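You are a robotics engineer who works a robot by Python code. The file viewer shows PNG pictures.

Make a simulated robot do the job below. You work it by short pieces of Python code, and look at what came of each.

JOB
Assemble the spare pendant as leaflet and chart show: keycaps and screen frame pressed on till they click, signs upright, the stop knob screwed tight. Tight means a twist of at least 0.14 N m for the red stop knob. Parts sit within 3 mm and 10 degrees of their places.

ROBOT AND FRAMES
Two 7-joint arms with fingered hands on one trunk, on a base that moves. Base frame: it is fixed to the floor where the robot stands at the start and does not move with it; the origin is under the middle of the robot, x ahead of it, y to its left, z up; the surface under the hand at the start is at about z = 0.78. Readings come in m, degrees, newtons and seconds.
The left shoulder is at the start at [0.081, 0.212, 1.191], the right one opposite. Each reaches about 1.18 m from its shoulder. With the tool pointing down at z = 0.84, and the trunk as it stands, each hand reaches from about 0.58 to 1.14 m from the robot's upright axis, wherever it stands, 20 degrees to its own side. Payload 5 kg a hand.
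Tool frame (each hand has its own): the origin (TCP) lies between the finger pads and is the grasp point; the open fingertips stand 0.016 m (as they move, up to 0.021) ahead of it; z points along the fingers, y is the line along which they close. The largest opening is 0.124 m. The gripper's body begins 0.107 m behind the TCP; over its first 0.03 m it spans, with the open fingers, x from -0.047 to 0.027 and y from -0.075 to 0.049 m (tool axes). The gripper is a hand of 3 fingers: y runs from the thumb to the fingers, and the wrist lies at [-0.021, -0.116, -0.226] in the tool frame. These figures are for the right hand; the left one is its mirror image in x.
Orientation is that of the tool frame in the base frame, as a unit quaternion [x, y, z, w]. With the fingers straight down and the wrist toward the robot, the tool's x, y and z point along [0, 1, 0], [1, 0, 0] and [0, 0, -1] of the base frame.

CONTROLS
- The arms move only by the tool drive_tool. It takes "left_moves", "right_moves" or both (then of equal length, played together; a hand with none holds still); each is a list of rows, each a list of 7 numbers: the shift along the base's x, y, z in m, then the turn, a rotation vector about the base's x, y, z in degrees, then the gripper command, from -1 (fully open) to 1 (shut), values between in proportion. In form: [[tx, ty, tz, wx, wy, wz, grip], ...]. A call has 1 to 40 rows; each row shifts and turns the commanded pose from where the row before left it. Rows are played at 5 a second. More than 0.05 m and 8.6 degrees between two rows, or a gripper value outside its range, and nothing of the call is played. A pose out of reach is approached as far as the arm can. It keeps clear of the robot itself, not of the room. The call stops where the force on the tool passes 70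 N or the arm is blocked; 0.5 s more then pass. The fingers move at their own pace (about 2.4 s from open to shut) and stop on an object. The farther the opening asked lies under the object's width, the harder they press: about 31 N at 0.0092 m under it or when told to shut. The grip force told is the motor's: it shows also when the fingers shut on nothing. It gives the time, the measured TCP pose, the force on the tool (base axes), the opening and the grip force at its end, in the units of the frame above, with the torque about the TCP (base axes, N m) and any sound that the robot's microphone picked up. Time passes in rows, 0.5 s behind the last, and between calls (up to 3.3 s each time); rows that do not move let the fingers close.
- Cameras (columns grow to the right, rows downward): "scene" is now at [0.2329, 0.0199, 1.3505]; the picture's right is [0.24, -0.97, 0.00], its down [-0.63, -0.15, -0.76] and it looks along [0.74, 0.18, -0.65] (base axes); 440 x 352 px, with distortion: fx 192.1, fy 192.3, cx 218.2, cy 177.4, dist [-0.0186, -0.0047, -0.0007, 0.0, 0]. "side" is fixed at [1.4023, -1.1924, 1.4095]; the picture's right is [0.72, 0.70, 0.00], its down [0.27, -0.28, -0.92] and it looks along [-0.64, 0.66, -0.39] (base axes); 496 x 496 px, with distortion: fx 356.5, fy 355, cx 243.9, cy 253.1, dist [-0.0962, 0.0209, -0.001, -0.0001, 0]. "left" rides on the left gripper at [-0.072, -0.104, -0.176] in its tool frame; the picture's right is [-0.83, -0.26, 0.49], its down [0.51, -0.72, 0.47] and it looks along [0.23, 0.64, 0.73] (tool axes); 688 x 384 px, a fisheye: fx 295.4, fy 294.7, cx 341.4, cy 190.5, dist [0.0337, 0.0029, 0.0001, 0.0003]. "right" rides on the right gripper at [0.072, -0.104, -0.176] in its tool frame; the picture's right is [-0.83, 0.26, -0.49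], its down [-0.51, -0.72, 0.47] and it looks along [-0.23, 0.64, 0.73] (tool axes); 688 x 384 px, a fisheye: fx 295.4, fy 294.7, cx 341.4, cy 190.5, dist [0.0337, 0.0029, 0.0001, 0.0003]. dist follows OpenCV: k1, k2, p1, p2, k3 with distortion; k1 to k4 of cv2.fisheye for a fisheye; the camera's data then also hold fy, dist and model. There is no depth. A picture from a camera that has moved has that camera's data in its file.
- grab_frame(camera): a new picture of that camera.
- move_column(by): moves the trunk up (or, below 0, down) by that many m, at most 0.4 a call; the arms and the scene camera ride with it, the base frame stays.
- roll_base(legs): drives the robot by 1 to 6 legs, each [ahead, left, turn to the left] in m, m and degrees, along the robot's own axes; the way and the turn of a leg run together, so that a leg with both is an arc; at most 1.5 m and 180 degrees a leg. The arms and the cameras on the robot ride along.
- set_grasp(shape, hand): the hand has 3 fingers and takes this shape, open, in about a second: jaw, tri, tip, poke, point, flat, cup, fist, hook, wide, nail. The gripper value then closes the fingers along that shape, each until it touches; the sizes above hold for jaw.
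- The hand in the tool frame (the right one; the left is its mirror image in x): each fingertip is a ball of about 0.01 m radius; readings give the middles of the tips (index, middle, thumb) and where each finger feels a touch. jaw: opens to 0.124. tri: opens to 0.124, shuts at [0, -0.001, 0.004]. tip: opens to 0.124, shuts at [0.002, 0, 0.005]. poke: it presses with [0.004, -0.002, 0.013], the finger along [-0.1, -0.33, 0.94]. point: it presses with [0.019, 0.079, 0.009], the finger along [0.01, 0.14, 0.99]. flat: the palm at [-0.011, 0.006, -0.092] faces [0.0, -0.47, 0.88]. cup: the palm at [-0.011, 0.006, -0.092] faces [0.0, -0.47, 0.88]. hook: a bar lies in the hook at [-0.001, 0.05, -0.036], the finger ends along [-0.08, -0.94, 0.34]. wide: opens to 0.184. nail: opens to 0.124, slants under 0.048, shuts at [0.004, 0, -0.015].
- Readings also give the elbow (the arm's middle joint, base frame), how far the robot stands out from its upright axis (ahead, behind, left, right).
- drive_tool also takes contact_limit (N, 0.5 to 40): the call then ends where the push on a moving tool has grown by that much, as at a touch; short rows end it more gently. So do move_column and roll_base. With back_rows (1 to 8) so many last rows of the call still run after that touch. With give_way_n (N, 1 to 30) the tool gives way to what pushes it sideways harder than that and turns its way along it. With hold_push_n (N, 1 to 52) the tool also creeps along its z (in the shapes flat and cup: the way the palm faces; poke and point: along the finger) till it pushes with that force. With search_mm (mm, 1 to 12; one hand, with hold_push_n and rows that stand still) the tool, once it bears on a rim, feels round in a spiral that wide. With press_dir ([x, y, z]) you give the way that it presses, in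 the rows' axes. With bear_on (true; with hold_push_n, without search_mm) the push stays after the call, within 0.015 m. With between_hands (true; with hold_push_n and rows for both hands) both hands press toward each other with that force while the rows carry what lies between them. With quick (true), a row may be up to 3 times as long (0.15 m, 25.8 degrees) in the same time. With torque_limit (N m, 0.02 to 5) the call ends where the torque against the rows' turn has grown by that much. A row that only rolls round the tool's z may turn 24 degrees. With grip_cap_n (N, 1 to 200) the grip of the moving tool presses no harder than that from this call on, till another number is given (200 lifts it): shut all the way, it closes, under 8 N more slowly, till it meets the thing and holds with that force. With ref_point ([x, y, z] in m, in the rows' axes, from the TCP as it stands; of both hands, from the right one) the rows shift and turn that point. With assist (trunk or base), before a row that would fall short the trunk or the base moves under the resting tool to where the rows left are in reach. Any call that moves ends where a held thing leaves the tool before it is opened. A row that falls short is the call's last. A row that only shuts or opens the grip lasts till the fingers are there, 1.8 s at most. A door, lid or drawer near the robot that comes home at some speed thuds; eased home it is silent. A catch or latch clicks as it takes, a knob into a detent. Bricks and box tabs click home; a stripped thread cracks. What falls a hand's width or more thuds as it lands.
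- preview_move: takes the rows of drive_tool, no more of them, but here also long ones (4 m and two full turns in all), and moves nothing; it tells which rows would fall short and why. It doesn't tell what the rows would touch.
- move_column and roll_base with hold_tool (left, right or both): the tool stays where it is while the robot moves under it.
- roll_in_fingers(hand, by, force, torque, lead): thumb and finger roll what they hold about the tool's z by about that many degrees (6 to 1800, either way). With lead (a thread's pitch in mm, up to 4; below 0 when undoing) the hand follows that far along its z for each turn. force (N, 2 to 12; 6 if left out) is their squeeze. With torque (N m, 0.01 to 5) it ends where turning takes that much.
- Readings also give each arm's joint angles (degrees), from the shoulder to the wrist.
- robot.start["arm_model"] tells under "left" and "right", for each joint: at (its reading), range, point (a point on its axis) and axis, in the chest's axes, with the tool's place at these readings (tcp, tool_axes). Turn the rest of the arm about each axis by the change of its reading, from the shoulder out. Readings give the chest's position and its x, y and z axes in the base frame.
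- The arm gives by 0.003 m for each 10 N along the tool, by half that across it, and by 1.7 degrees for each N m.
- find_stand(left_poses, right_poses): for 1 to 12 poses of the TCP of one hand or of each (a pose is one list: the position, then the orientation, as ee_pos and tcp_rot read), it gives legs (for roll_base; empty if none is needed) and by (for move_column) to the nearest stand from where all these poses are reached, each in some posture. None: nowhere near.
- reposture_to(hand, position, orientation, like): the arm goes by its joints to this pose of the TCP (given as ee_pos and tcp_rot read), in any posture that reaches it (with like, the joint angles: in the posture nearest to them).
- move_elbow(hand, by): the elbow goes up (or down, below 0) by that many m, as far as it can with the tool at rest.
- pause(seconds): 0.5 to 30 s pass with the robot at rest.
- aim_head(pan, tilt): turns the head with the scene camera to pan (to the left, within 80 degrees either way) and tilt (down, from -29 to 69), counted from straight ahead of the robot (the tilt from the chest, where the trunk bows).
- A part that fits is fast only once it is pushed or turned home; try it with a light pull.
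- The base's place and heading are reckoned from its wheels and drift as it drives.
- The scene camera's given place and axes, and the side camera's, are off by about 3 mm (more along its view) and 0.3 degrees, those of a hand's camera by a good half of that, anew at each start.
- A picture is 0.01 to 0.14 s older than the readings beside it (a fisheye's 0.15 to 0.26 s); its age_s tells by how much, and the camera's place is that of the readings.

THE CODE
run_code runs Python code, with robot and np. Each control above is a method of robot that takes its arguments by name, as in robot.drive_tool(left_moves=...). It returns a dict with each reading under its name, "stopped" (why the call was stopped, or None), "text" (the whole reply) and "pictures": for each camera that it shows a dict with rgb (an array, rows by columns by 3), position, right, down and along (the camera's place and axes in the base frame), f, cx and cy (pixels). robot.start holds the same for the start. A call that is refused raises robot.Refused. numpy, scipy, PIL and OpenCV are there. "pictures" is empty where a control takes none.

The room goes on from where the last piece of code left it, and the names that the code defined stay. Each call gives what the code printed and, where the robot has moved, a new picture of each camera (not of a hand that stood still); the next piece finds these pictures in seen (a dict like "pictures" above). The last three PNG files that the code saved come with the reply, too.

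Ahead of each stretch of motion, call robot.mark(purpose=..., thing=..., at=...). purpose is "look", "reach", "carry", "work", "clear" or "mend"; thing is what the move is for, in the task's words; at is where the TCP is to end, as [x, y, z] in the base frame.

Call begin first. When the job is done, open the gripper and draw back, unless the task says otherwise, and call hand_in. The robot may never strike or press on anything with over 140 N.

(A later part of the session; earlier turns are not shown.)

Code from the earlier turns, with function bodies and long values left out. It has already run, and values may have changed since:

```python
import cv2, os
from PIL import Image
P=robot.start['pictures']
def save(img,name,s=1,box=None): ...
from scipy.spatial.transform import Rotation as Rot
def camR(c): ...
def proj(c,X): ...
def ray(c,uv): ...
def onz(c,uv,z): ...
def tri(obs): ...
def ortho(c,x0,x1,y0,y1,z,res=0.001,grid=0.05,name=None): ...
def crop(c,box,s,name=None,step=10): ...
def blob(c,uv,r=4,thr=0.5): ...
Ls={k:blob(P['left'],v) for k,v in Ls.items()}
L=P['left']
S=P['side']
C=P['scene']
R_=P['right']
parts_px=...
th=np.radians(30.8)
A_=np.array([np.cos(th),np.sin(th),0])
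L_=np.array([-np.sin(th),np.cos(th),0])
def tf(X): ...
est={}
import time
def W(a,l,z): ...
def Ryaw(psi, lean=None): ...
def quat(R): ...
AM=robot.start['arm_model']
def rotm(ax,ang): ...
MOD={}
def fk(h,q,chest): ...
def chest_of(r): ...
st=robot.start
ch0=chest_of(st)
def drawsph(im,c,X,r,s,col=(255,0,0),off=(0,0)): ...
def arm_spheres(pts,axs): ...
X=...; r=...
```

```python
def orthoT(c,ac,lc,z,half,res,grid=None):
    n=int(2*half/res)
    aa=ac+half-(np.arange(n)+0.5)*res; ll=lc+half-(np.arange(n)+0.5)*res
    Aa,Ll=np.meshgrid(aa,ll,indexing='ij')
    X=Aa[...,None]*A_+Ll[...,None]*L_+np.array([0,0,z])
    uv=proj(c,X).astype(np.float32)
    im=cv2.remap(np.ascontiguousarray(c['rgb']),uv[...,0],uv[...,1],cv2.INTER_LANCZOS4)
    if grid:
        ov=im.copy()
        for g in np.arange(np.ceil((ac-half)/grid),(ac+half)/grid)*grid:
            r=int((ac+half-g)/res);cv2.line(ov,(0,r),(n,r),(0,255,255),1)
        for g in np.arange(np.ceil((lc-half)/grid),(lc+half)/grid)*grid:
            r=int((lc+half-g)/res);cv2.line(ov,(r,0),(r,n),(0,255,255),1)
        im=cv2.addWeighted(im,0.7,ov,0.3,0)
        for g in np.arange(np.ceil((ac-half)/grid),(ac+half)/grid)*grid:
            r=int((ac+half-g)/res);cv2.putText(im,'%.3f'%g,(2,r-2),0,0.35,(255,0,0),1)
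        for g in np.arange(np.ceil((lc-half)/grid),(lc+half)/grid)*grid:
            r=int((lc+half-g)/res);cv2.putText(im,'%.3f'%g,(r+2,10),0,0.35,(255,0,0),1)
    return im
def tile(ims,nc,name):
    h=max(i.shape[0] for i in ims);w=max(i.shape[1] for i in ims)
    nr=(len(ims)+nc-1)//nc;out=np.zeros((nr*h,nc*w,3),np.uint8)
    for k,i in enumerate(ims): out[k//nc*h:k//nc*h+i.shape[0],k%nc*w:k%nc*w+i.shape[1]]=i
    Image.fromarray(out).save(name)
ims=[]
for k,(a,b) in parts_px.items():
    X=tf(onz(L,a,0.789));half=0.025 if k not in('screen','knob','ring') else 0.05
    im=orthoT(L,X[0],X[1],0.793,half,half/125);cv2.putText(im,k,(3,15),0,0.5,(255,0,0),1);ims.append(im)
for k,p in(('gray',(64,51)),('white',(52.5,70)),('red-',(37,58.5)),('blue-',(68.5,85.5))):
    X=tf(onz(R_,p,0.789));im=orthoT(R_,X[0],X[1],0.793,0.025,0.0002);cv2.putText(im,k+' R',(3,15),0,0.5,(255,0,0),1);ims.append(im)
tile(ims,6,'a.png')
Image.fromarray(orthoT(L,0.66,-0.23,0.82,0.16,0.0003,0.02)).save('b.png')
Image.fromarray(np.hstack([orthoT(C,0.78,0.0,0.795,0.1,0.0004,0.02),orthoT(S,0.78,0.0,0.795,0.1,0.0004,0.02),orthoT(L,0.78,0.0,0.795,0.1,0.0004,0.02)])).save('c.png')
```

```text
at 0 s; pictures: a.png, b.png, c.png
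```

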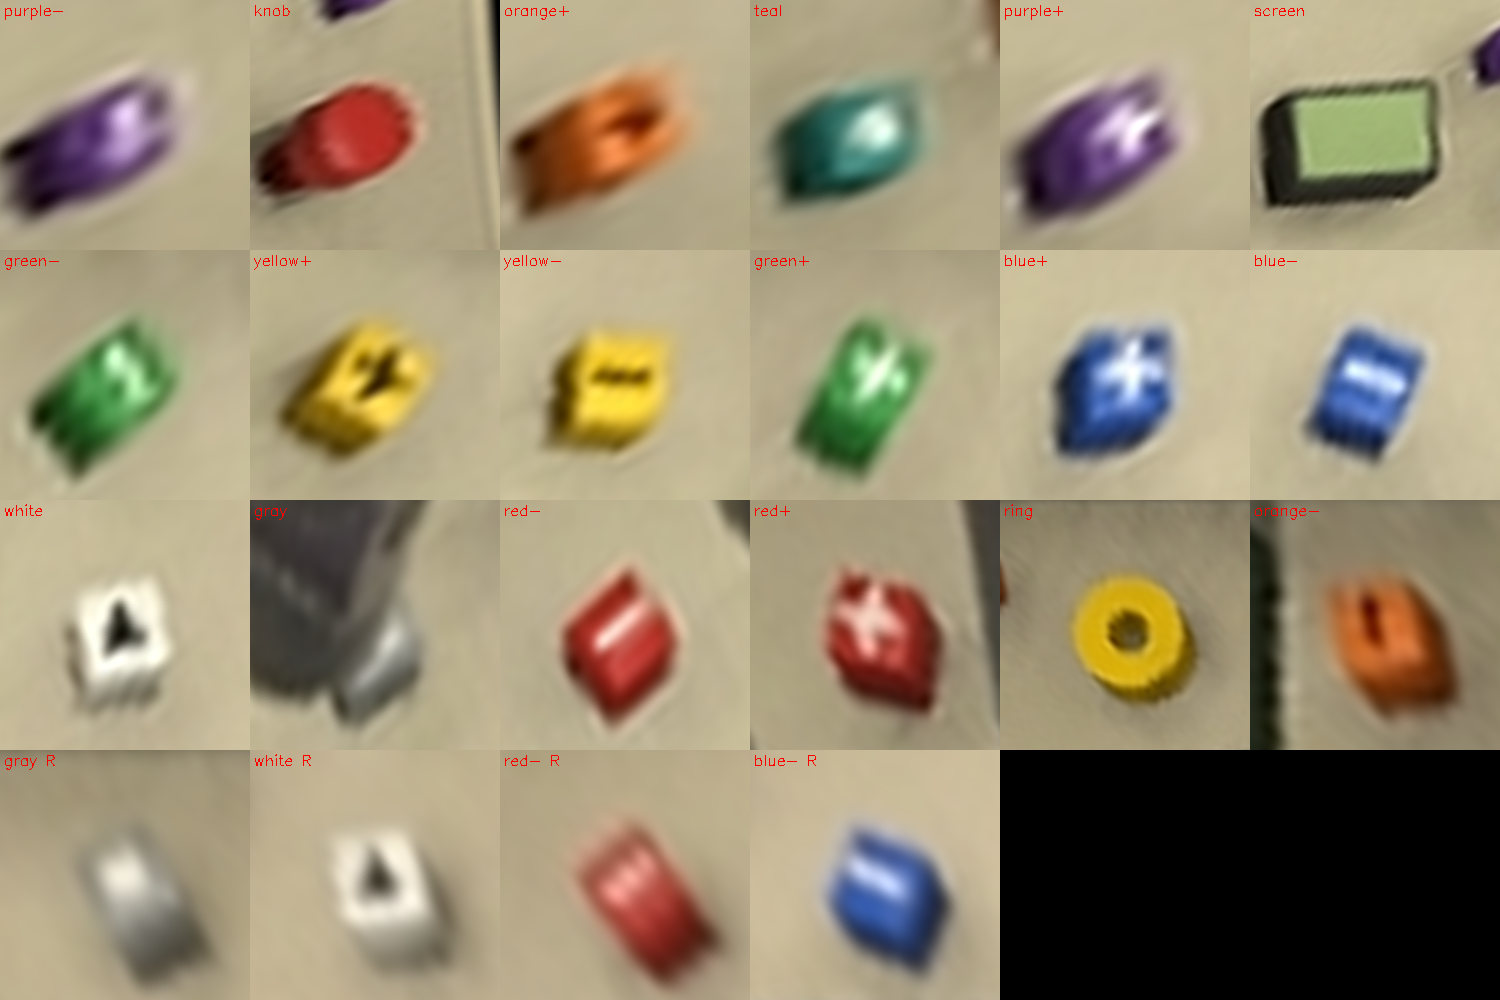

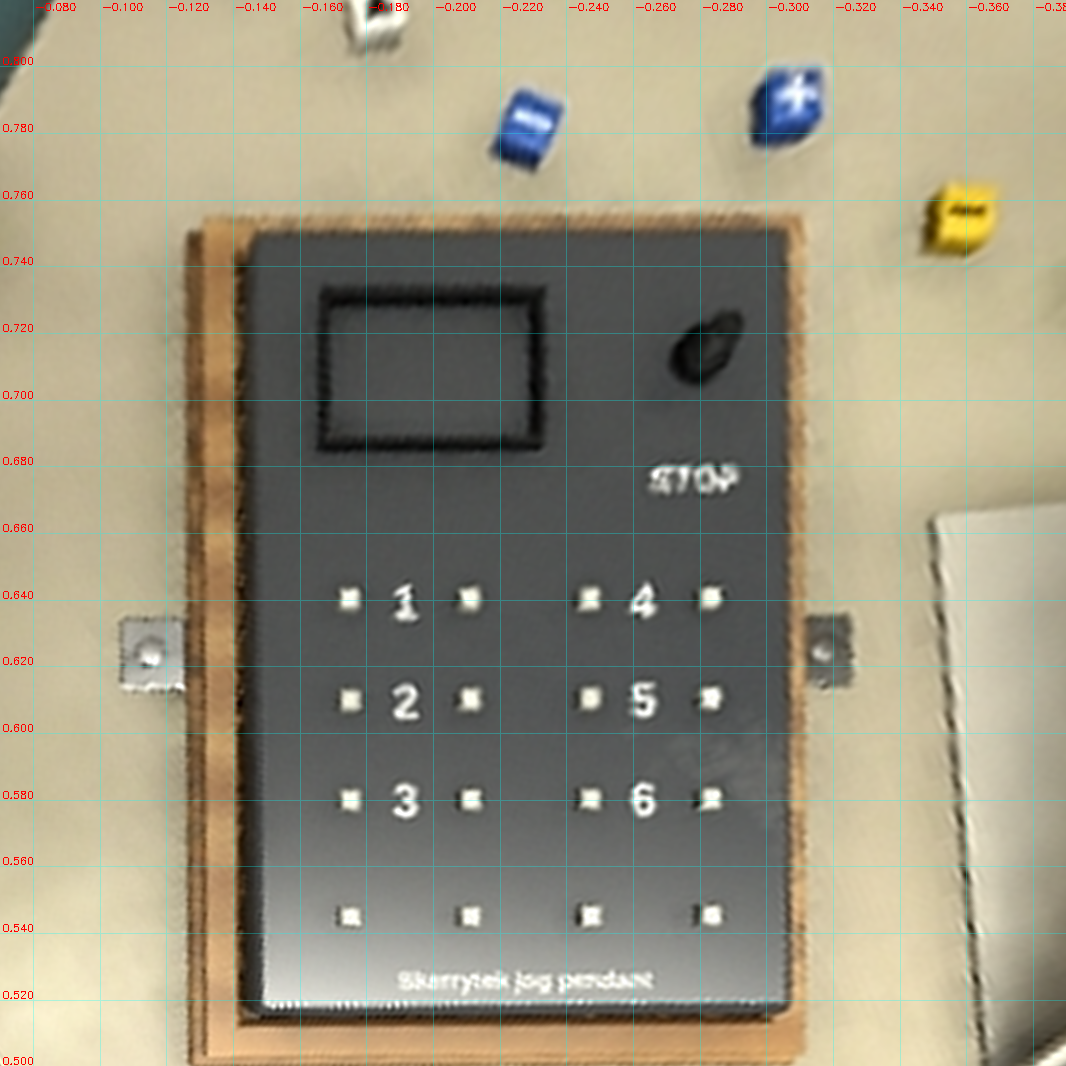

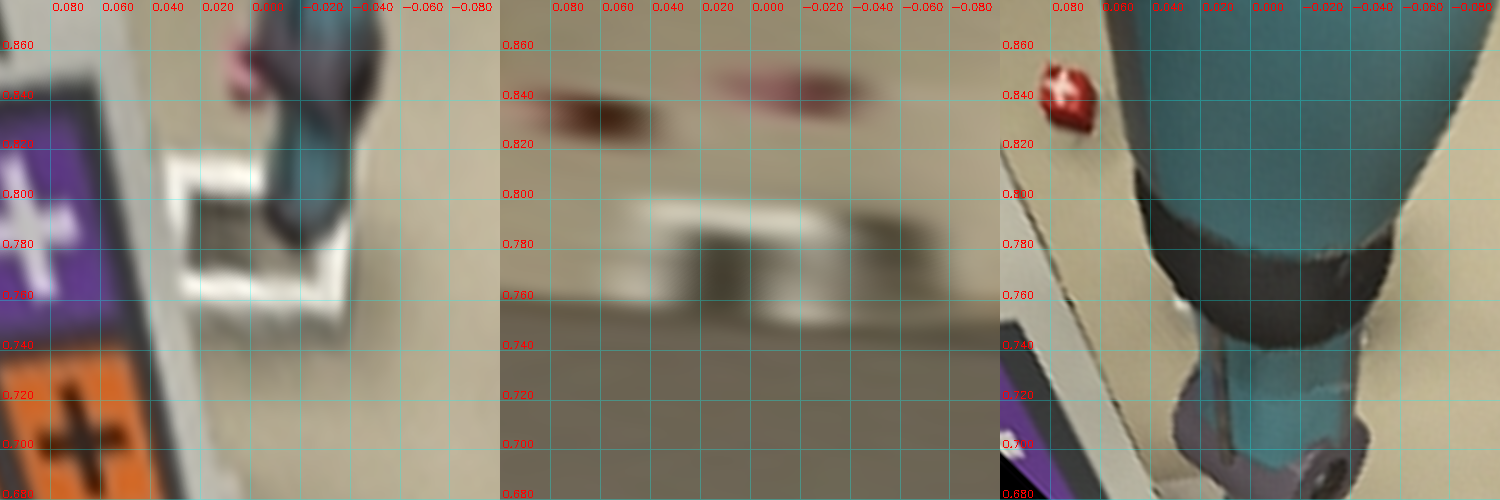

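```python
I3=(np.eye(3),np.zeros(3))
Z={}
for h in('left','right'):
    p,R,pts,axs,_=fk(h,np.zeros(7),I3)
    Z[h]=dict(tcp=p,Rt=R,pts=pts,axs=axs,s=pts[1],w=pts[5],wt=(pts[5]-p)@R,rng=MOD[h]['rng'])
    print(h,pts,axs,sep='\n')
def rotv(ax,ang):
    ang=np.asarray(ang);K=np.array([[0,-ax[2],ax[1]],[ax[2],0,-ax[0]],[-ax[1],ax[0],0]])
    return np.eye(3)+np.sin(ang)[...,None,None]*K+(1-np.cos(ang))[...,None,None]*(K@K)
def sp1(k,p,q):
    pp=p-(p@k)[...,None]*k;qq=q-(q@k)[...,None]*k
    return np.arctan2(np.cross(pp,qq)@k,(pp*qq).sum(-1))
def dav(k1,k2,k3,R,sg):
    # R=rot(k1,a)rot(k2,b)rot(k3,c)
    v=R@k3;d=v@k1
    c0=(k1@k2)*(k2@k3);A=k1@k3-c0;B=k1@np.cross(k2,k3)
    x=(d-c0)/np.hypot(A,B);b=np.arctan2(B,A)+sg*np.arccos(np.clip(x,-1,1))
    b=(b+np.pi)%(2*np.pi)-np.pi
    Rb=rotv(k2,b);a=sp1(k1,Rb@k3,v)
    M=np.swapaxes(rotv(k1,a)@Rb,-1,-2)@R
    e=np.cross(k3,[0.3,0.5,0.81]);c=sp1(k3,np.broadcast_to(e,v.shape),M@e)
    return a,b,c
PH=np.radians(np.arange(-90,151,5.0))
def ik(h,p,R,chest,ph=PH,margin=4):
    """returns q (n,7), swivel, and world elbow etc. swivel 0 = elbow straight down, 90 = outward, 180 = up"""
    z=Z[h];Rc,pc=chest
    w=Rc.T@(p+R@z['wt']-pc);Rl=Rc.T@R;s=z['s'];ax=z['axs'];e0=z['pts'][3]
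    D=np.linalg.norm(w-s);k=ax[3]
    u=z['w']-e0;v=s-e0;up=u-(u@k)*k;vp=v-(v@k)*k
    dd=D*D-((u-v)@k)**2;x=(up@up+vp@vp-dd)/(2*np.linalg.norm(up)*np.linalg.norm(vp))
    if abs(x)>1: return None
    t0=np.arctan2(np.cross(up,vp)@k,up@vp);c=[(t0+sg*np.arccos(x)+np.pi)%(2*np.pi)-np.pi for sg in(1,-1)]
    q4=max(c)
    if not(z['rng'][3,0]+margin+8<np.degrees(q4)<z['rng'][3,1]-margin): return None
    R4=rotm(k,q4);w1=e0+R4@u-s
    f1=w1/np.linalg.norm(w1);f2=(e0-s)-((e0-s)@f1)*f1;f2/=np.linalg.norm(f2);F=np.stack([f1,f2,np.cross(f1,f2)],1)
    g1=(w-s)/D;dn=Rc.T@np.array([0,0,-1.]);dn=dn-(dn@g1)*g1;dn/=np.linalg.norm(dn)
    out=np.cross(g1,dn)*(1 if h=='left' else -1)
    g2=np.cos(ph)[:,None]*dn+np.sin(ph)[:,None]*out
    G=np.stack([np.broadcast_to(g1,g2.shape),g2,np.cross(g1,g2)],-1)
    R3=G@F.T
    Rw=np.swapaxes(R3@R4,-1,-2)@(Rl@z['Rt'].T)
    res=[]
    for s1 in(1,-1):
        a,b,c=dav(ax[0],ax[1],ax[2],R3,s1)
        for s2 in(1,-1):
            d,e,f=dav(ax[4],ax[5],ax[6],Rw,s2)
            q=np.degrees(np.stack([a,b,c,np.full_like(a,q4),d,e,f],1))
            ok=((q>z['rng'][:,0]+margin)&(q<z['rng'][:,1]-margin)).all(1)
            for i in np.nonzero(ok)[0]: res.append((q[i],np.degrees(ph[i])))
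    if not res: return None
    return np.array([r[0] for r in res]),np.array([r[1] for r in res])
def swivel(h,q,chest):
    p,R,pts,axs,_=fk(h,q,chest);g1=pts[5]-pts[1];g1/=np.linalg.norm(g1)
    dn=np.array([0,0,-1.]);dn=dn-(dn@g1)*g1;dn/=np.linalg.norm(dn);out=np.cross(g1,dn)*(1 if h=='left' else -1)
    e=pts[3]-pts[1];return np.degrees(np.arctan2(e@out,e@dn))
for h in('left','right'):
    q0=st[h+'_joint angles'];p,R,*_=fk(h,q0,ch0);sw=swivel(h,q0,ch0)
    print(h,sw,q0);print(ik(h,p,R,ch0,np.radians([sw])))
print(tf(onz(R_,(432,85.5),1.043)),tf(onz(C,(359.5,125.5),1.043)))
```

```text
left
[[ 0.02    0.1279  0.    ]
 [ 0.02    0.2117  0.    ]
 [ 0.02    0.2117 -0.1436]
 [ 0.0558  0.2117 -0.4784]
 [ 0.0199  0.2117 -0.6198]
 [ 0.0198  0.2117 -0.92  ]
 [ 0.0198  0.2117 -0.975 ]]
[[ 0.     -1.      0.    ]
 [ 1.      0.     -0.    ]
 [ 0.      0.      1.    ]
 [ 0.     -1.      0.    ]
 [ 0.0001  0.      1.    ]
 [-0.     -1.      0.0001]
 [ 0.0001  0.      1.    ]]
right
[[ 0.02   -0.128   0.    ]
 [ 0.02   -0.2117  0.    ]
 [ 0.02   -0.2117 -0.1436]
 [ 0.0559 -0.2117 -0.4784]
 [ 0.02   -0.2117 -0.6197]
 [ 0.02   -0.2117 -0.92  ]
 [ 0.0201 -0.2116 -0.975 ]]
[[ 0.     -1.      0.    ]
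 [-1.      0.     -0.    ]
 [-0.      0.     -1.    ]
 [ 0.0001 -1.      0.    ]
 [-0.     -0.0001 -1.    ]
 [ 0.0001 -1.      0.0001]
 [-0.0001 -0.     -1.    ]]
left 51.52105047340027 [65.9, 49.9, -19.5, 135.6, 47.5, -105.3, 46.3]
(array([[  65.8953,   49.9   ,  -19.5068,  135.606 , -132.5122,  105.3005, -133.6966],
       [  65.8953,   49.9   ,  -19.5068,  135.606 ,   47.4937, -105.2973,   46.307 ]]), array([51.5211, 51.5211]))
right 61.44062550012792 [82.2, 57.4, -33.7, 125.1, -124.7, 95.8, -132.9]
(array([[  82.1847,   57.4178,  -33.6797,  125.0866, -124.6899,   95.783 , -132.925 ],
       [  82.1847,   57.4178,  -33.6797,  125.0866,   55.3024,  -95.7803,   47.0717]]), array([61.4406, 61.4406]))
[ 0.6803 -0.8019  1.043 ] [ 0.6839 -0.7949  1.043 ]
at 0 s; pictures: none, as the robot has not moved
```

```python
print('toy',[tf(tri([(S,a),(R_,b)])[0]) for a,b in(((341,264),(530,127)),((355,141),(636,41)))], tf(onz(S,(323,385),0.78)))
TM=np.stack([A_,L_,[0,0,1.]],0)   # base -> table
WALL=0.937;ZT=0.783
def rect(o,a,b):
    o=np.array(o,float);u=np.array(a)-o;v=np.array(b)-o;lu=np.linalg.norm(u);u=u/lu;v=v-(v@u)*u;lv=np.linalg.norm(v);return o,u,v/lv,lu,lv
RECTS={'leaf':rect((0.641,-0.378,1.043),(0.681,-0.80,1.043),(0.49,-0.397,0.78)),
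'leafb':rect((0.641,-0.378,1.043),(0.681,-0.80,1.043),(0.679,-0.377,0.78)),
'chart':rect((0.675,0.002,0.987),(0.642,0.24,0.987),(0.551,-0.013,0.78)),
'chartb':rect((0.675,0.002,0.987),(0.642,0.24,0.987),(0.70,0.007,0.78))}
def drect(X,r):
    o,u,v,lu,lv=r;d=X-o
    return np.linalg.norm(d-np.clip(d@u,0,lu)[...,None]*u-np.clip(d@v,0,lv)[...,None]*v,axis=-1)
def dbox(X,lo,hi):
    return np.linalg.norm(np.maximum(np.maximum(np.array(lo)-X,X-np.array(hi)),0),axis=-1)
def dists(X,table=True):
    D={k:drect(X,r) for k,r in RECTS.items()}
    D['wall']=WALL-X[...,0]
    D['toy']=dbox(X,(0.62,-1.2,0),(0.86,-0.98,1.6))
    if table:
        D['table']=dbox(X,(0.457,-2,0.74),(1,1.5,ZT))
        D['pend']=dbox(X,(0.50,-0.32,0.74),(0.765,-0.135,0.83))
    return D
HS=np.array([[-0.021,-0.083,-0.182,0.043],[-0.015,-0.05,-0.14,0.038],[-0.01,-0.02,-0.118,0.037],[-0.008,0.015,-0.105,0.034],
[0.012,0.04,-0.09,0.016],[-0.018,0.04,-0.09,0.016],[0.008,0.047,-0.05,0.013],[-0.018,0.047,-0.05,0.013],[0.004,0.035,-0.022,0.011],
[0,-0.055,-0.11,0.022],[0,-0.05,-0.055,0.016],[0,-0.035,-0.022,0.012],[0.072,-0.104,-0.176,0.028],[0.03,-0.095,-0.18,0.02]])
def hand_sph(h,p,R):
    X=HS[:,:3]*([-1,1,1] if h=='left' else [1,1,1]);return p+X@R.T,HS[:,3]
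def fkv(h,Q,chest):
    z=Z[h];n=len(Q);R=np.broadcast_to(chest[0],(n,3,3));t=np.broadcast_to(chest[1],(n,3));pts=[];axs=[]
    for i in range(7):
        p=R@z['pts'][i]+t;pts.append(p);axs.append(R@z['axs'][i])
        R=R@rotv(z['axs'][i],np.radians(Q[:,i]));t=p-R@z['pts'][i]
    return np.stack(pts,1),np.stack(axs,1)
UA=np.array([0.45,0.6,0.75,0.9]);FA=np.array([0.15,0.3,0.45,0.55,0.65,0.8,0.9])
AR=np.array([0.065,0.065,0.06,0.06]+[0.072]+[0.056,0.058,0.077,0.083,0.078,0.052,0.045]+[0.046,0.046])
def arm_sph(h,Q,chest):
    pts,axs=fkv(h,Q,chest);sh,el,wr,e5=pts[:,1],pts[:,3],pts[:,5],pts[:,4]
    fa0=wr+(e5-wr)*(0.443/0.30)
    X=np.concatenate([sh[:,None]+(el-sh)[:,None]*UA[None,:,None],el[:,None],fa0[:,None]+(wr-fa0)[:,None]*FA[None,:,None],(wr+axs[:,5]*0.025)[:,None],(wr-axs[:,5]*0.025)[:,None]],1)
    return X,AR
def arm_clear(h,Q,chest,detail=False):
    X,r=arm_sph(h,np.atleast_2d(Q),chest);D=dists(X@TM.T)
    if detail: return {k:round(float((v-r).min()),3) for k,v in D.items()}
    return np.min([(v-r).min(1) for v in D.values()],0)
def hand_clear(h,p,R,detail=False):
    X,r=hand_sph(h,p,R);D=dists(X@TM.T,False)
    if detail: return {k:round(float((v-r).min()),3) for k,v in D.items()}
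    return min((v-r).min() for v in D.values())
def mkchest(a,l,hd,bow,cx,cz):
    Rz=rotm([0,0,1],th+np.radians(hd));return Rz@rotm([0,1,0],np.radians(bow)),W(a,l,0)+Rz@np.array([cx,0,cz])
def RT(psi,bx=0,by=0):
    # yaw psi, then tilt about the tool's own y by bx deg and about its own x by by deg
    return Ryaw(psi)@rotm([0,1,0],np.radians(bx))@rotm([1,0,0],np.radians(by))
PT={k:tf(onz(L,v[0],0.789)) for k,v in parts_px.items()}
PT['pink']=np.array([0.852,0.0,0.789]);PT['frame']=np.array([0.775,-0.005,0.79]);PT['knob']=np.array([0.80,-0.683,0.805]);PT['screen']=tf(onz(L,(452,67.5),0.795))
YAW={'purple-':-65,'orange+':22,'teal':0,'purple+':25,'screen':5,'green-':-50,'yellow+':-35,'yellow-':0,'green+':-25,'blue+':0,'blue-':-20,'white':8,'gray':30,'red-':42,'red+':-10,'orange-':97,'pink':0,'frame':-5,'ring':0,'knob':0}
def options(k,chest,hands=('left','right'),leans=(0,),step=90,sw=(30,130),verbose=False):
    out=[]
    for h in hands:
        for psi in np.arange(-180,180,step)+(YAW[k]%step):
            for bx in leans:
                R=RT(psi,bx);p=W(*PT[k][:2],max(PT[k][2],0.797))
                hc=hand_clear(h,p,R)
                if hc<0.0: continue
                r=ik(h,p,R,chest,np.radians(np.arange(sw[0],sw[1]+1,10.)))
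                if r is None: continue
                c=arm_clear(h,r[0],chest);i=c.argmax()
                good=r[1][c>0.01]
                out.append((round(min(hc,c[i]),3),h,psi,bx,round(hc,3),round(c[i],3),(good.min(),good.max()) if len(good) else None))
    return sorted(out,key=lambda x:-x[0])
t0=time.time()
for nm,ch in(('low',mkchest(0.1,-0.25,0,30.6,0.064,1.2)),('high',mkchest(0.2,-0.25,0,0,0.0,1.378))):
    print(nm)
    for k in PT:
        o=options(k,ch,leans=(-20,0,20));print(k,[tuple(x if isinstance(x,(str,type(None))) else np.round(x,3).tolist() for x in oo) for oo in o[:3]])
print(time.time()-t0)
```

```text
toy [array([ 0.6343, -1.0319,  1.0893]), array([ 0.6376, -1.0372,  1.3495])] [ 0.6308 -1.0615  0.78  ]
low
purple- [(0.01, 'right', -65, 0, 0.013, 0.01, [130.0, 130.0]), (0.01, 'right', 115, -20, 0.023, 0.01, [130.0, 130.0]), (-0.014, 'left', -65, 20, 0.002, -0.014, None)]
knob [(0.03, 'left', -90, 0, 0.03, 0.048, [70.0, 130.0]), (0.015, 'right', -90, 0, 0.037, 0.015, [130.0, 130.0]), (0.006, 'right', 90, 0, 0.011, 0.006, None)]
orange+ [(0.037, 'left', -68, 0, 0.037, 0.053, [50.0, 130.0]), (0.014, 'right', -68, 0, 0.042, 0.014, [130.0, 130.0]), (-0.003, 'right', 112, -20, 0.038, -0.003, None)]
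teal [(0.046, 'left', -90, 0, 0.046, 0.047, [40.0, 130.0]), (0.026, 'right', -90, 0, 0.031, 0.026, [130.0, 130.0]), (0.009, 'right', 90, 0, 0.026, 0.009, None)]
purple+ [(0.029, 'left', -65, 0, 0.029, 0.039, [40.0, 130.0]), (0.027, 'right', -65, 0, 0.029, 0.027, [120.0, 130.0]), (0.017, 'right', 115, -20, 0.039, 0.017, [130.0, 130.0])]
screen [(0.044, 'left', -85, 0, 0.057, 0.044, [90.0, 130.0]), (0.031, 'right', 95, 0, 0.046, 0.031, [130.0, 130.0]), (0.027, 'right', -85, 0, 0.027, 0.039, [120.0, 130.0])]
green- [(0.002, 'right', -50, 20, 0.006, 0.002, None)]
yellow+ [(0.03, 'left', -125, 0, 0.03, 0.041, [90.0, 130.0]), (0.023, 'right', -125, 0, 0.023, 0.053, [110.0, 130.0]), (0.022, 'right', 145, 0, 0.026, 0.022, [110.0, 130.0])]
yellow- [(0.078, 'left', -90, 0, 0.078, 0.08, [90.0, 130.0]), (0.047, 'left', -90, 20, 0.047, 0.089, [100.0, 130.0]), (0.037, 'right', -90, 0, 0.062, 0.037, [120.0, 130.0])]
green+ [(0.022, 'left', 65, -20, 0.022, 0.036, [90.0, 130.0]), (0.014, 'right', 65, -20, 0.014, 0.032, [120.0, 130.0]), (-0.001, 'left', -115, 20, 0.007, -0.001, None)]
blue+ [(0.088, 'left', -90, 20, 0.088, 0.094, [100.0, 130.0]), (0.049, 'right', 90, 0, 0.055, 0.049, [120.0, 130.0]), (0.048, 'left', -90, 0, 0.061, 0.048, [90.0, 130.0])]
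blue- [(0.069, 'left', -20, 0, 0.069, 0.08, [100.0, 130.0]), (0.067, 'left', -110, 20, 0.08, 0.067, [100.0, 130.0]), (0.062, 'right', -110, 20, 0.062, 0.066, [110.0, 130.0])]
white [(0.06, 'left', -82, 20, 0.075, 0.06, [110.0, 130.0]), (0.054, 'right', -82, 20, 0.074, 0.054, [100.0, 130.0]), (0.052, 'right', 98, -20, 0.07, 0.052, [110.0, 130.0])]
gray [(0.008, 'right', -60, 20, 0.008, 0.069, [110.0, 130.0])]
red- [(0.028, 'right', -48, 20, 0.028, 0.071, [110.0, 130.0]), (0.024, 'left', 42, -20, 0.024, 0.051, [120.0, 130.0]), (0.021, 'left', -48, 20, 0.021, 0.056, [110.0, 130.0])]
red+ [(0.055, 'left', -100, 20, 0.055, 0.063, [100.0, 130.0]), (0.026, 'left', -10, -20, 0.026, 0.037, [110.0, 130.0]), (0.026, 'right', 80, 0, 0.042, 0.026, [100.0, 130.0])]
ring [(0.048, 'left', -90, 20, 0.048, 0.066, [80.0, 130.0]), (0.046, 'right', 90, -20, 0.046, 0.049, [30.0, 130.0]), (0.025, 'left', 90, -20, 0.025, 0.041, [110.0, 130.0])]
orange- [(0.018, 'left', -83, 20, 0.018, 0.061, [50.0, 130.0])]
pink [(0.072, 'right', 90, -20, 0.072, 0.072, [100.0, 130.0]), (0.048, 'left', 90, -20, 0.05, 0.048, [110.0, 130.0]), (0.028, 'left', -90, 20, 0.028, 0.062, [110.0, 130.0])]
frame [(0.064, 'right', 85, 0, 0.064, 0.085, [100.0, 130.0]), (0.047, 'left', 85, 0, 0.047, 0.065, [110.0, 130.0]), (0.03, 'right', -95, 0, 0.046, 0.03, [110.0, 110.0])]
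high
purple- [(0.013, 'right', -65, 0, 0.013, 0.036, [120.0, 130.0]), (0.011, 'right', 115, -20, 0.023, 0.011, [110.0, 110.0]), (-0.005, 'right', 25, -20, 0.007, -0.005, None)]
knob [(0.037, 'right', -90, 0, 0.037, 0.039, [120.0, 130.0]), (0.03, 'left', -90, 0, 0.03, 0.052, [70.0, 110.0]), (0.011, 'right', 90, 0, 0.011, 0.029, [120.0, 130.0])]
orange+ [(0.039, 'right', -68, 0, 0.042, 0.039, [120.0, 130.0]), (0.037, 'left', -68, 0, 0.037, 0.052, [50.0, 130.0]), (0.023, 'right', 112, -20, 0.038, 0.023, [130.0, 130.0])]
teal [(0.046, 'left', -90, 0, 0.046, 0.052, [30.0, 130.0]), (0.031, 'right', -90, 0, 0.031, 0.052, [110.0, 130.0]), (0.026, 'right', 90, 0, 0.026, 0.035, [120.0, 130.0])]
purple+ [(0.029, 'left', -65, 0, 0.029, 0.041, [30.0, 130.0]), (0.029, 'right', -65, 0, 0.029, 0.054, [110.0, 130.0]), (0.028, 'right', 115, -20, 0.039, 0.028, [120.0, 130.0])]
screen [(0.048, 'left', -85, 0, 0.057, 0.048, [30.0, 130.0]), (0.04, 'right', 95, 0, 0.046, 0.04, [110.0, 130.0]), (0.027, 'right', -85, 0, 0.027, 0.067, [110.0, 130.0])]
green- [(0.006, 'right', -50, 20, 0.006, 0.027, [130.0, 130.0])]
yellow+ [(0.03, 'left', -125, 0, 0.03, 0.044, [30.0, 130.0]), (0.024, 'right', 145, 0, 0.026, 0.024, [100.0, 130.0]), (0.023, 'right', -125, 0, 0.023, 0.064, [100.0, 130.0])]
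yellow- [(0.078, 'left', -90, 0, 0.078, 0.084, [30.0, 130.0]), (0.062, 'right', -90, 0, 0.062, 0.064, [100.0, 130.0]), (0.047, 'left', -90, 20, 0.047, 0.086, [30.0, 130.0])]
green+ [(0.022, 'left', 65, -20, 0.022, 0.04, [30.0, 130.0]), (0.014, 'right', 65, -20, 0.014, 0.06, [110.0, 130.0]), (0.0, 'left', -115, 20, 0.007, 0.0, None)]
blue+ [(0.088, 'left', -90, 20, 0.088, 0.114, [30.0, 130.0]), (0.055, 'right', 90, 0, 0.055, 0.058, [100.0, 130.0]), (0.054, 'right', -90, 20, 0.077, 0.054, [110.0, 130.0])]
blue- [(0.08, 'left', -110, 20, 0.08, 0.091, [90.0, 130.0]), (0.069, 'left', -20, 0, 0.069, 0.098, [30.0, 130.0]), (0.065, 'right', -20, -20, 0.065, 0.098, [100.0, 130.0])]
white [(0.067, 'left', -82, 20, 0.075, 0.067, [100.0, 130.0]), (0.066, 'right', 98, -20, 0.07, 0.066, [100.0, 130.0]), (0.057, 'right', -82, 20, 0.074, 0.057, [90.0, 130.0])]
gray [(0.008, 'right', -60, 20, 0.008, 0.103, [90.0, 130.0])]
red- [(0.028, 'right', -48, 20, 0.028, 0.084, [100.0, 130.0]), (0.024, 'left', 42, -20, 0.024, 0.07, [100.0, 130.0]), (0.021, 'left', -48, 20, 0.021, 0.059, [100.0, 130.0])]
red+ [(0.055, 'left', -100, 20, 0.055, 0.071, [90.0, 130.0]), (0.03, 'right', 80, 0, 0.042, 0.03, [70.0, 130.0]), (0.026, 'left', -10, -20, 0.026, 0.046, [100.0, 130.0])]
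ring [(0.048, 'left', -90, 20, 0.048, 0.066, [70.0, 130.0]), (0.046, 'right', 90, -20, 0.046, 0.048, [30.0, 110.0]), (0.025, 'left', 90, -20, 0.025, 0.041, [100.0, 130.0])]
orange- [(0.018, 'left', -83, 20, 0.018, 0.058, [60.0, 130.0])]
pink [(0.072, 'right', 90, -20, 0.072, 0.085, [80.0, 130.0]), (0.05, 'left', 90, -20, 0.05, 0.07, [100.0, 130.0]), (0.028, 'left', -90, 20, 0.028, 0.08, [90.0, 130.0])]
frame [(0.064, 'right', 85, 0, 0.064, 0.085, [80.0, 130.0]), (0.047, 'left', 85, 0, 0.047, 0.082, [90.0, 130.0]), (0.027, 'right', 85, 20, 0.045, 0.027, [80.0, 130.0])]
3.4918322563171387
at 0 s; pictures: none, as the robot has not moved
```

```python
robot.mark(purpose='reach',thing='screen',at=[float(x) for x in W(0.82,-0.487,0.80)])
r=robot.move_column(by=0.15);print(r['text'])
ch=chest_of(r)
for h in('left','right'): print(h,swivel(h,r[h+'_joint angles'],ch),arm_clear(h,np.array(r[h+'_joint angles']),ch,True))
```

```text
time_s: 2.4
left_ee_pos: [0.6069, 0.2549, 1.1389]
left_tcp_rot: [0.707, 0.707, -0.001, 0.0]
left_contact_force: [-0.3, -0.1, 0.1]
left_wrist_torque: [-0.03, 0.0, 0.02]
left_finger_gap: 0.1235
left_finger_force: 0.1
left_shape: jaw
left_fingertips: [[-0.009, 0.0706, 0.0044], [0.0165, 0.0709, 0.0058], [0.0, -0.0721, 0.0017]]
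left_joint angles: [51.1, 47.4, -23.2, 128.1, 44.3, -101.7, 42.7]
left_elbow: [0.2621, 0.5551, 1.108]
right_ee_pos: [0.6728, -0.2789, 1.18]
right_tcp_rot: [0.707, 0.707, -0.001, 0.002]
right_contact_force: [0.5, 0.2, 0.6]
right_wrist_torque: [-0.03, -0.04, 0.0]
right_finger_gap: 0.1239
right_finger_force: 0.1
right_shape: jaw
right_fingertips: [[0.0089, 0.0708, 0.0034], [-0.0157, 0.0716, 0.0048], [0.0006, -0.0718, 0.0014]]
right_joint angles: [76.1, 59.0, -49.7, 117.4, -123.6, 86.8, -131.9]
right_elbow: [0.2783, -0.609, 1.2513]
trunk travel left (down, up): [-0.536, 0.027]
robot x, y, heading: [0.0026, -0.0005, -0.1]
stands out: [0.769, 0.26, 0.65, 0.702]
chest position: [0.0088, -0.0007, 1.358]
chest axes: [[0.9738, 0.0, -0.2275], [0.0, 1.0, 0.0], [0.2275, 0.0, 0.9738]]
head pan, tilt: [13.6, 40.3]
left 50.89667566617678 {'leaf': 0.436, 'leafb': 0.436, 'chart': 0.132, 'chartb': 0.132, 'wall': 0.3, 'toy': 0.913, 'table': 0.255, 'pend': 0.419}
right 69.35585313154246 {'leaf': 0.437, 'leafb': 0.437, 'chart': 0.706, 'chartb': 0.706, 'wall': 0.561, 'toy': 0.459, 'table': 0.547, 'pend': 0.579}
at 2 s; pictures: scene, right, left, side
```

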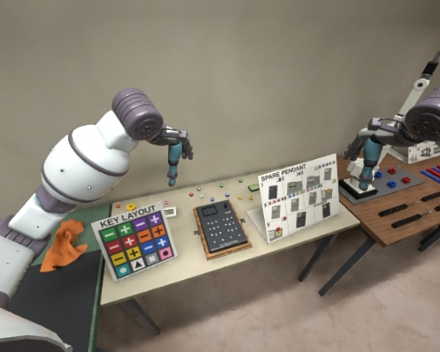

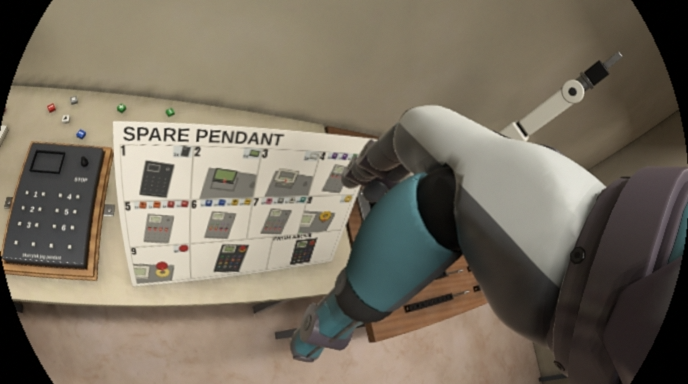

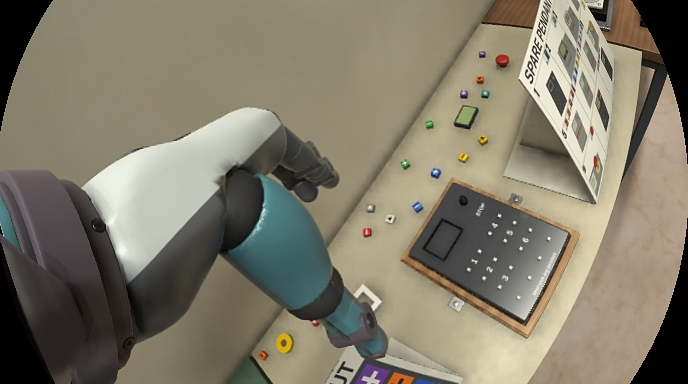

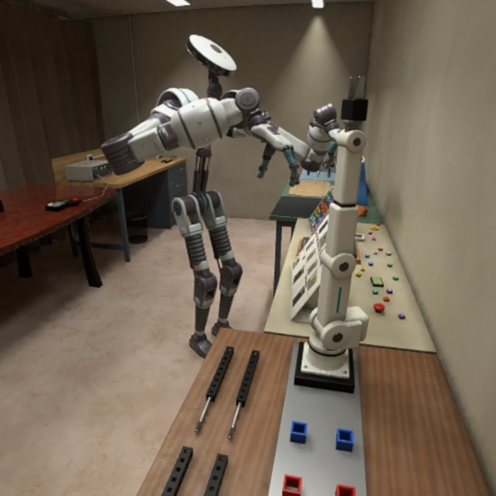

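```python
P1={k:dict(v) for k,v in seen.items()};st1=r
crop(P1['scene'],(85,185,195,295),9,'a.png',0)
crop(P1['right'],(110,115,375,295),5,'b.png',0)
def CH(a,l,hd): return mkchest(a,l,hd,13.15,0.0062,1.358)
KEYA=[0.639,0.609,0.579,0.5447];KEYL=[-0.174,-0.2097,-0.2452,-0.281]
def best(h,p,R,chest,sw=(40,110),branch=True):
    r=ik(h,p,R,chest,np.radians(np.arange(sw[0],sw[1]+1,10.)),margin=6)
    if r is None: return -1,None,None
    Q,S_=r
    if branch:
        m=(Q[:,5]<0)&(np.abs(Q[:,2])<100)
        if not m.any(): return -1,None,None
        Q=Q[m];S_=S_[m]
    c=arm_clear(h,Q,chest);i=c.argmax();return c[i],Q[i],S_[i]
tasks={'purple-':(-65,15),'knob':(-90,0),'orange+':(-68,5),'screen':(-85,0),'green-':(-50,30),'green+':(-115,30),'gray':(-60,30),'orange-':(-83,25),'ring':(-90,15),'frame':(-95,-12),'red-':(-48,20),'yellow+':(-125,0)}
for k,(psi,bx) in tasks.items(): print(k,hand_clear('left',W(*PT[k][:2],0.797),RT(psi,bx),True))
res=[]
for a in(0.15,0.2,0.25):
  for l in(-0.25,-0.35,-0.45):
    for hd in(-30,-15,0,15):
        ch=CH(a,l,hd);cs={}
        for k,(psi,bx) in tasks.items(): cs[k]=best('left',W(*PT[k][:2],0.797),RT(psi,bx),ch)[0]
        for i in(0,3):
            for j in(0,3):
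                for bx in(0,25): cs[(i,j,bx)]=best('left',W(KEYA[i],KEYL[j],0.836),RT(-90,bx),ch)[0]
        w=sorted(cs,key=cs.get)[:4];res.append((min(cs.values()),a,l,hd,[(k,round(float(cs[k]),3)) for k in w]))
for x in sorted(res,key=lambda x:-x[0])[:20]: print(x)
```

```text
purple- {'leaf': 0.069, 'leafb': 0.015, 'chart': 0.622, 'chartb': 0.622, 'wall': 0.026, 'toy': 0.201}
knob {'leaf': 0.066, 'leafb': 0.029, 'chart': 0.555, 'chartb': 0.555, 'wall': 0.073, 'toy': 0.237}
orange+ {'leaf': 0.064, 'leafb': 0.022, 'chart': 0.51, 'chartb': 0.509, 'wall': 0.055, 'toy': 0.307}
screen {'leaf': 0.09, 'leafb': 0.057, 'chart': 0.368, 'chartb': 0.368, 'wall': 0.061, 'toy': 0.433}
green- {'leaf': 0.093, 'leafb': 0.017, 'chart': 0.393, 'chartb': 0.392, 'wall': 0.006, 'toy': 0.462}
green+ {'leaf': 0.225, 'leafb': 0.146, 'chart': 0.188, 'chartb': 0.17, 'wall': 0.03, 'toy': 0.611}
gray {'leaf': 0.216, 'leafb': 0.181, 'chart': 0.157, 'chartb': 0.154, 'wall': 0.008, 'toy': 0.711}
orange- {'leaf': 0.609, 'leafb': 0.574, 'chart': 0.116, 'chartb': 0.096, 'wall': 0.023, 'toy': 1.146}
ring {'leaf': 0.549, 'leafb': 0.513, 'chart': 0.101, 'chartb': 0.089, 'wall': 0.043, 'toy': 1.085}
frame {'leaf': 0.373, 'leafb': 0.326, 'chart': 0.06, 'chartb': 0.059, 'wall': 0.054, 'toy': 0.913}
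red- {'leaf': 0.228, 'leafb': 0.204, 'chart': 0.112, 'chartb': 0.111, 'wall': 0.021, 'toy': 0.765}
yellow+ {'leaf': 0.122, 'leafb': 0.03, 'chart': 0.296, 'chartb': 0.296, 'wall': 0.074, 'toy': 0.48}
(np.float64(-0.0037695448288990047), 0.25, -0.45, 15, [('purple-', -0.004), ('red-', 0.007), ('gray', 0.016), ('green+', 0.023)])
(np.float64(-0.007343520283186203), 0.15, -0.35, 0, [('purple-', -0.007), ('gray', -0.006), ('red-', 0.002), ('knob', 0.014)])
(-1, 0.15, -0.25, -30, [((3, 0, 25), -1.0), ((3, 3, 25), -1.0), ('gray', 0.018), ('green+', 0.02)])
(-1, 0.15, -0.25, -15, [((3, 0, 25), -1.0), ('gray', -0.005), ('purple-', 0.007), ('green+', 0.021)])
(-1, 0.15, -0.25, 0, [('purple-', -1.0), ('knob', -1.0), ('gray', -0.007), ('red-', 0.001)])
(-1, 0.15, -0.25, 15, [('purple-', -1.0), ('knob', -1.0), ('orange+', -1.0), ('gray', -0.019)])
(-1, 0.15, -0.35, -30, [((3, 0, 25), -1.0), ((3, 3, 25), -1.0), ('green+', 0.03), ('gray', 0.031)])
(-1, 0.15, -0.35, -15, [((3, 0, 25), -1.0), ((3, 3, 25), -1.0), ('gray', 0.011), ('purple-', 0.018)])
(-1, 0.15, -0.35, 15, [('purple-', -1.0), ('knob', -1.0), ('orange+', -0.005), ('gray', 0.002)])
(-1, 0.15, -0.45, -30, [((3, 3, 25), -1.0), ((0, 0, 0), 0.028), ('gray', 0.031), ('green-', 0.034)])
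(-1, 0.15, -0.45, -15, [((3, 3, 25), -1.0), ('gray', 0.019), ((0, 0, 0), 0.028), ('purple-', 0.032)])
(-1, 0.15, -0.45, 0, [('orange-', -1.0), ('purple-', -0.005), ('orange+', 0.011), ('knob', 0.012)])
(-1, 0.15, -0.45, 15, [('orange-', -1.0), ('ring', -1.0), ('purple-', -0.027), ('knob', -0.013)])
(-1, 0.2, -0.25, -30, [((0, 0, 25), -1.0), ((0, 3, 25), -1.0), ((3, 0, 0), -1.0), ((3, 0, 25), -1.0)])
(-1, 0.2, -0.25, -15, [((3, 0, 25), -1.0), ((3, 3, 25), -1.0), ('gray', -0.001), ('green+', 0.018)])
(-1, 0.2, -0.25, 0, [('purple-', -1.0), ((3, 0, 25), -1.0), ('gray', -0.004), ('red-', 0.002)])
(-1, 0.2, -0.25, 15, [('purple-', -1.0), ('knob', -1.0), ('orange+', -1.0), ('gray', -0.025)])
(-1, 0.2, -0.35, -30, [((0, 3, 25), -1.0), ((3, 0, 0), -1.0), ((3, 0, 25), -1.0), ((3, 3, 0), -1.0)])
(-1, 0.2, -0.35, -15, [((3, 0, 25), -1.0), ((3, 3, 25), -1.0), ('gray', 0.011), ('red-', 0.018)])
(-1, 0.2, -0.35, 0, [((3, 0, 25), -1.0), ((3, 3, 25), -1.0), ('gray', -0.009), ('red-', 0.0)])
at 2 s; pictures: a.png, b.png
```

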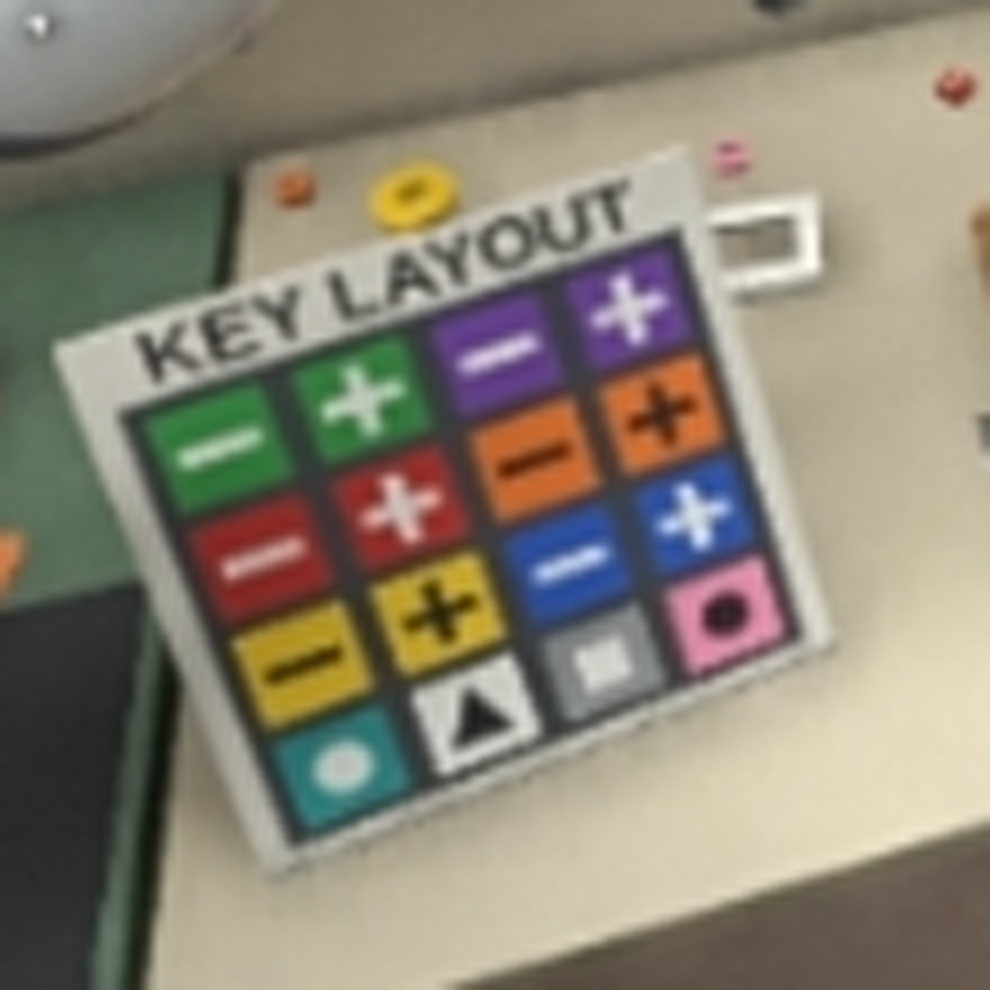

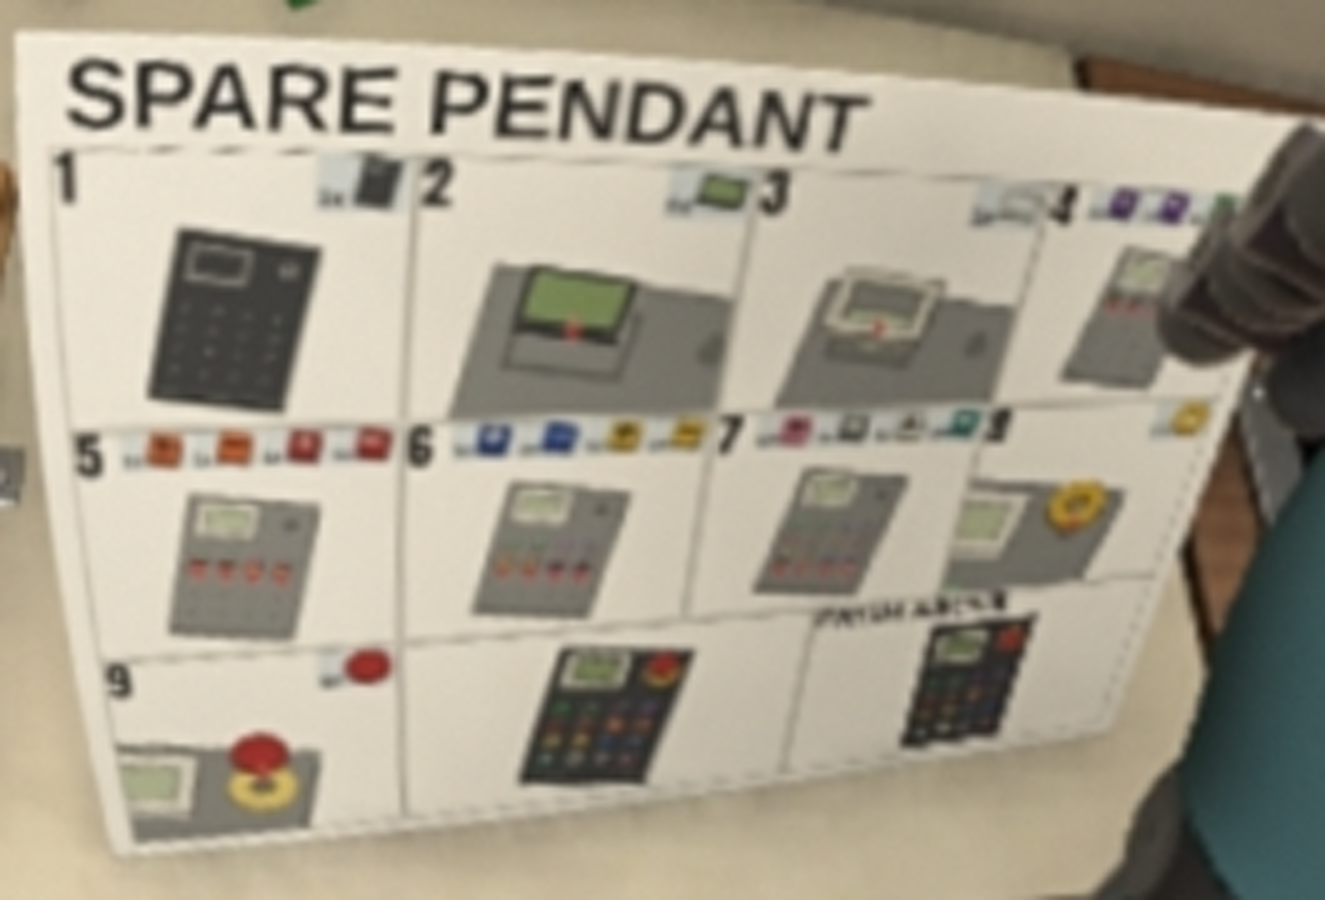

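```python
tasks={'purple-':(-65,10),'knob':(-90,0),'orange+':(-68,0),'screen':(-85,0),'green-':(-50,30),'green+':(-115,25),'gray':(-60,30),'orange-':(-83,22),'ring':(-90,12),'frame':(-95,-12),'red-':(-48,18),'yellow+':(-125,0)}
pl=[(0,3,-90,0),(0,0,-90,0),(0,2,0,10),(0,0,0,30),(0,1,-90,25),(3,2,-90,30),(3,0,-90,0),(3,3,-90,0),(1,0,-90,18)]
for sw in(70,90,110):
  res=[]
  for a in(0.0,0.05,0.1,0.15,0.2):
    for l in(-0.35,-0.45,-0.55):
      for hd in(-45,-30,-15,0):
        ch=CH(a,l,hd);cs={}
        for k,(psi,bx) in tasks.items(): cs[k]=best('left',W(*PT[k][:2],0.797),RT(psi,bx),ch,(sw,sw))[0]
        for i,j,psi,bx in pl: cs[(i,j,psi,bx)]=best('left',W(KEYA[i],KEYL[j],0.836),RT(psi,bx),ch,(sw,sw))[0]
        w=sorted(cs,key=cs.get)[:5];res.append((sum(min(max(v,-0.1),0.03)-0.03 for v in cs.values()),a,l,hd,[(k,round(float(cs[k]),3)) for k in w]))
  print(sw)
  for x in sorted(res,key=lambda x:-x[0])[:7]: print(round(x[0],3),x[1:])
```

```text
70
-0.249 (0.1, -0.45, -30, [('frame', -0.023), ('red-', -0.006), ('gray', -0.001), ('green+', 0.001), ('purple-', 0.005)])
-0.273 (0.15, -0.45, -15, [('frame', -0.025), ('red-', -0.011), ('gray', -0.009), ('green+', -0.007), ('orange-', -0.003)])
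-0.284 (0.2, -0.45, 0, [('frame', -0.025), ('red-', -0.013), ('gray', -0.013), ('green+', -0.009), ('orange-', -0.004)])
-0.298 (0.05, -0.35, -45, [('frame', -0.026), ('gray', -0.017), ('red-', -0.015), ('green+', -0.011), ('orange-', -0.004)])
-0.336 (0.05, -0.35, -30, [('frame', -0.023), ('gray', -0.02), ('red-', -0.017), ('purple-', -0.012), ('green+', -0.007)])
-0.344 (0.1, -0.35, -15, [('gray', -0.026), ('frame', -0.024), ('red-', -0.021), ('purple-', -0.012), ('green+', -0.01)])
-0.35 (0.15, -0.35, 0, [('gray', -0.028), ('frame', -0.024), ('red-', -0.023), ('purple-', -0.014), ('green+', -0.01)])
90
-0.094 (0.1, -0.45, -30, [('gray', 0.005), ('red-', 0.01), ('frame', 0.012), ('green+', 0.014), ('orange-', 0.021)])
-0.107 (0.15, -0.45, -15, [('gray', -0.0), ('red-', 0.008), ('frame', 0.012), ('green+', 0.013), ('orange-', 0.018)])
-0.11 (0.05, -0.35, -45, [('gray', -0.003), ('red-', 0.005), ('green+', 0.012), ('frame', 0.013), ('orange-', 0.021)])
-0.113 (0.1, -0.35, -15, [('gray', -0.006), ('red-', 0.004), ('green+', 0.011), ('frame', 0.014), ('purple-', 0.018)])
-0.116 (0.05, -0.35, -30, [('gray', -0.004), ('red-', 0.005), ('green+', 0.012), ('frame', 0.014), ('purple-', 0.019)])
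-0.171 (0.05, -0.35, -15, [('purple-', -0.006), ('gray', -0.001), ('red-', 0.007), ('knob', 0.007), ('green+', 0.014)])
-0.221 (0.1, -0.45, -15, [('orange-', -1.0), ('gray', 0.006), ('red-', 0.011), ('frame', 0.013), ('green+', 0.015)])
110
-1.175 (0.1, -0.55, -15, [('purple-', -1.0), ('knob', -1.0), ('orange+', -1.0), ('screen', -1.0), ('green-', -1.0)])
-1.3 (0.1, -0.35, -30, [('purple-', -1.0), ('knob', -1.0), ('orange+', -1.0), ('screen', -1.0), ('green-', -1.0)])
-1.302 (0.05, -0.35, -30, [('purple-', -1.0), ('knob', -1.0), ('orange+', -1.0), ('screen', -1.0), ('green-', -1.0)])
-1.315 (0.0, -0.45, -30, [('purple-', -1.0), ('knob', -1.0), ('orange+', -1.0), ('screen', -1.0), ('green-', -1.0)])
-1.434 (0.2, -0.45, -15, [('purple-', -1.0), ('knob', -1.0), ('orange+', -1.0), ('screen', -1.0), ('green-', -1.0)])
-1.435 (0.15, -0.45, -15, [('purple-', -1.0), ('knob', -1.0), ('orange+', -1.0), ('screen', -1.0), ('green-', -1.0)])
-1.435 (0.0, -0.35, -30, [('purple-', -1.0), ('knob', -1.0), ('orange+', -1.0), ('screen', -1.0), ('green-', -1.0)])
at 2 s; pictures: none, as the robot has not moved
```

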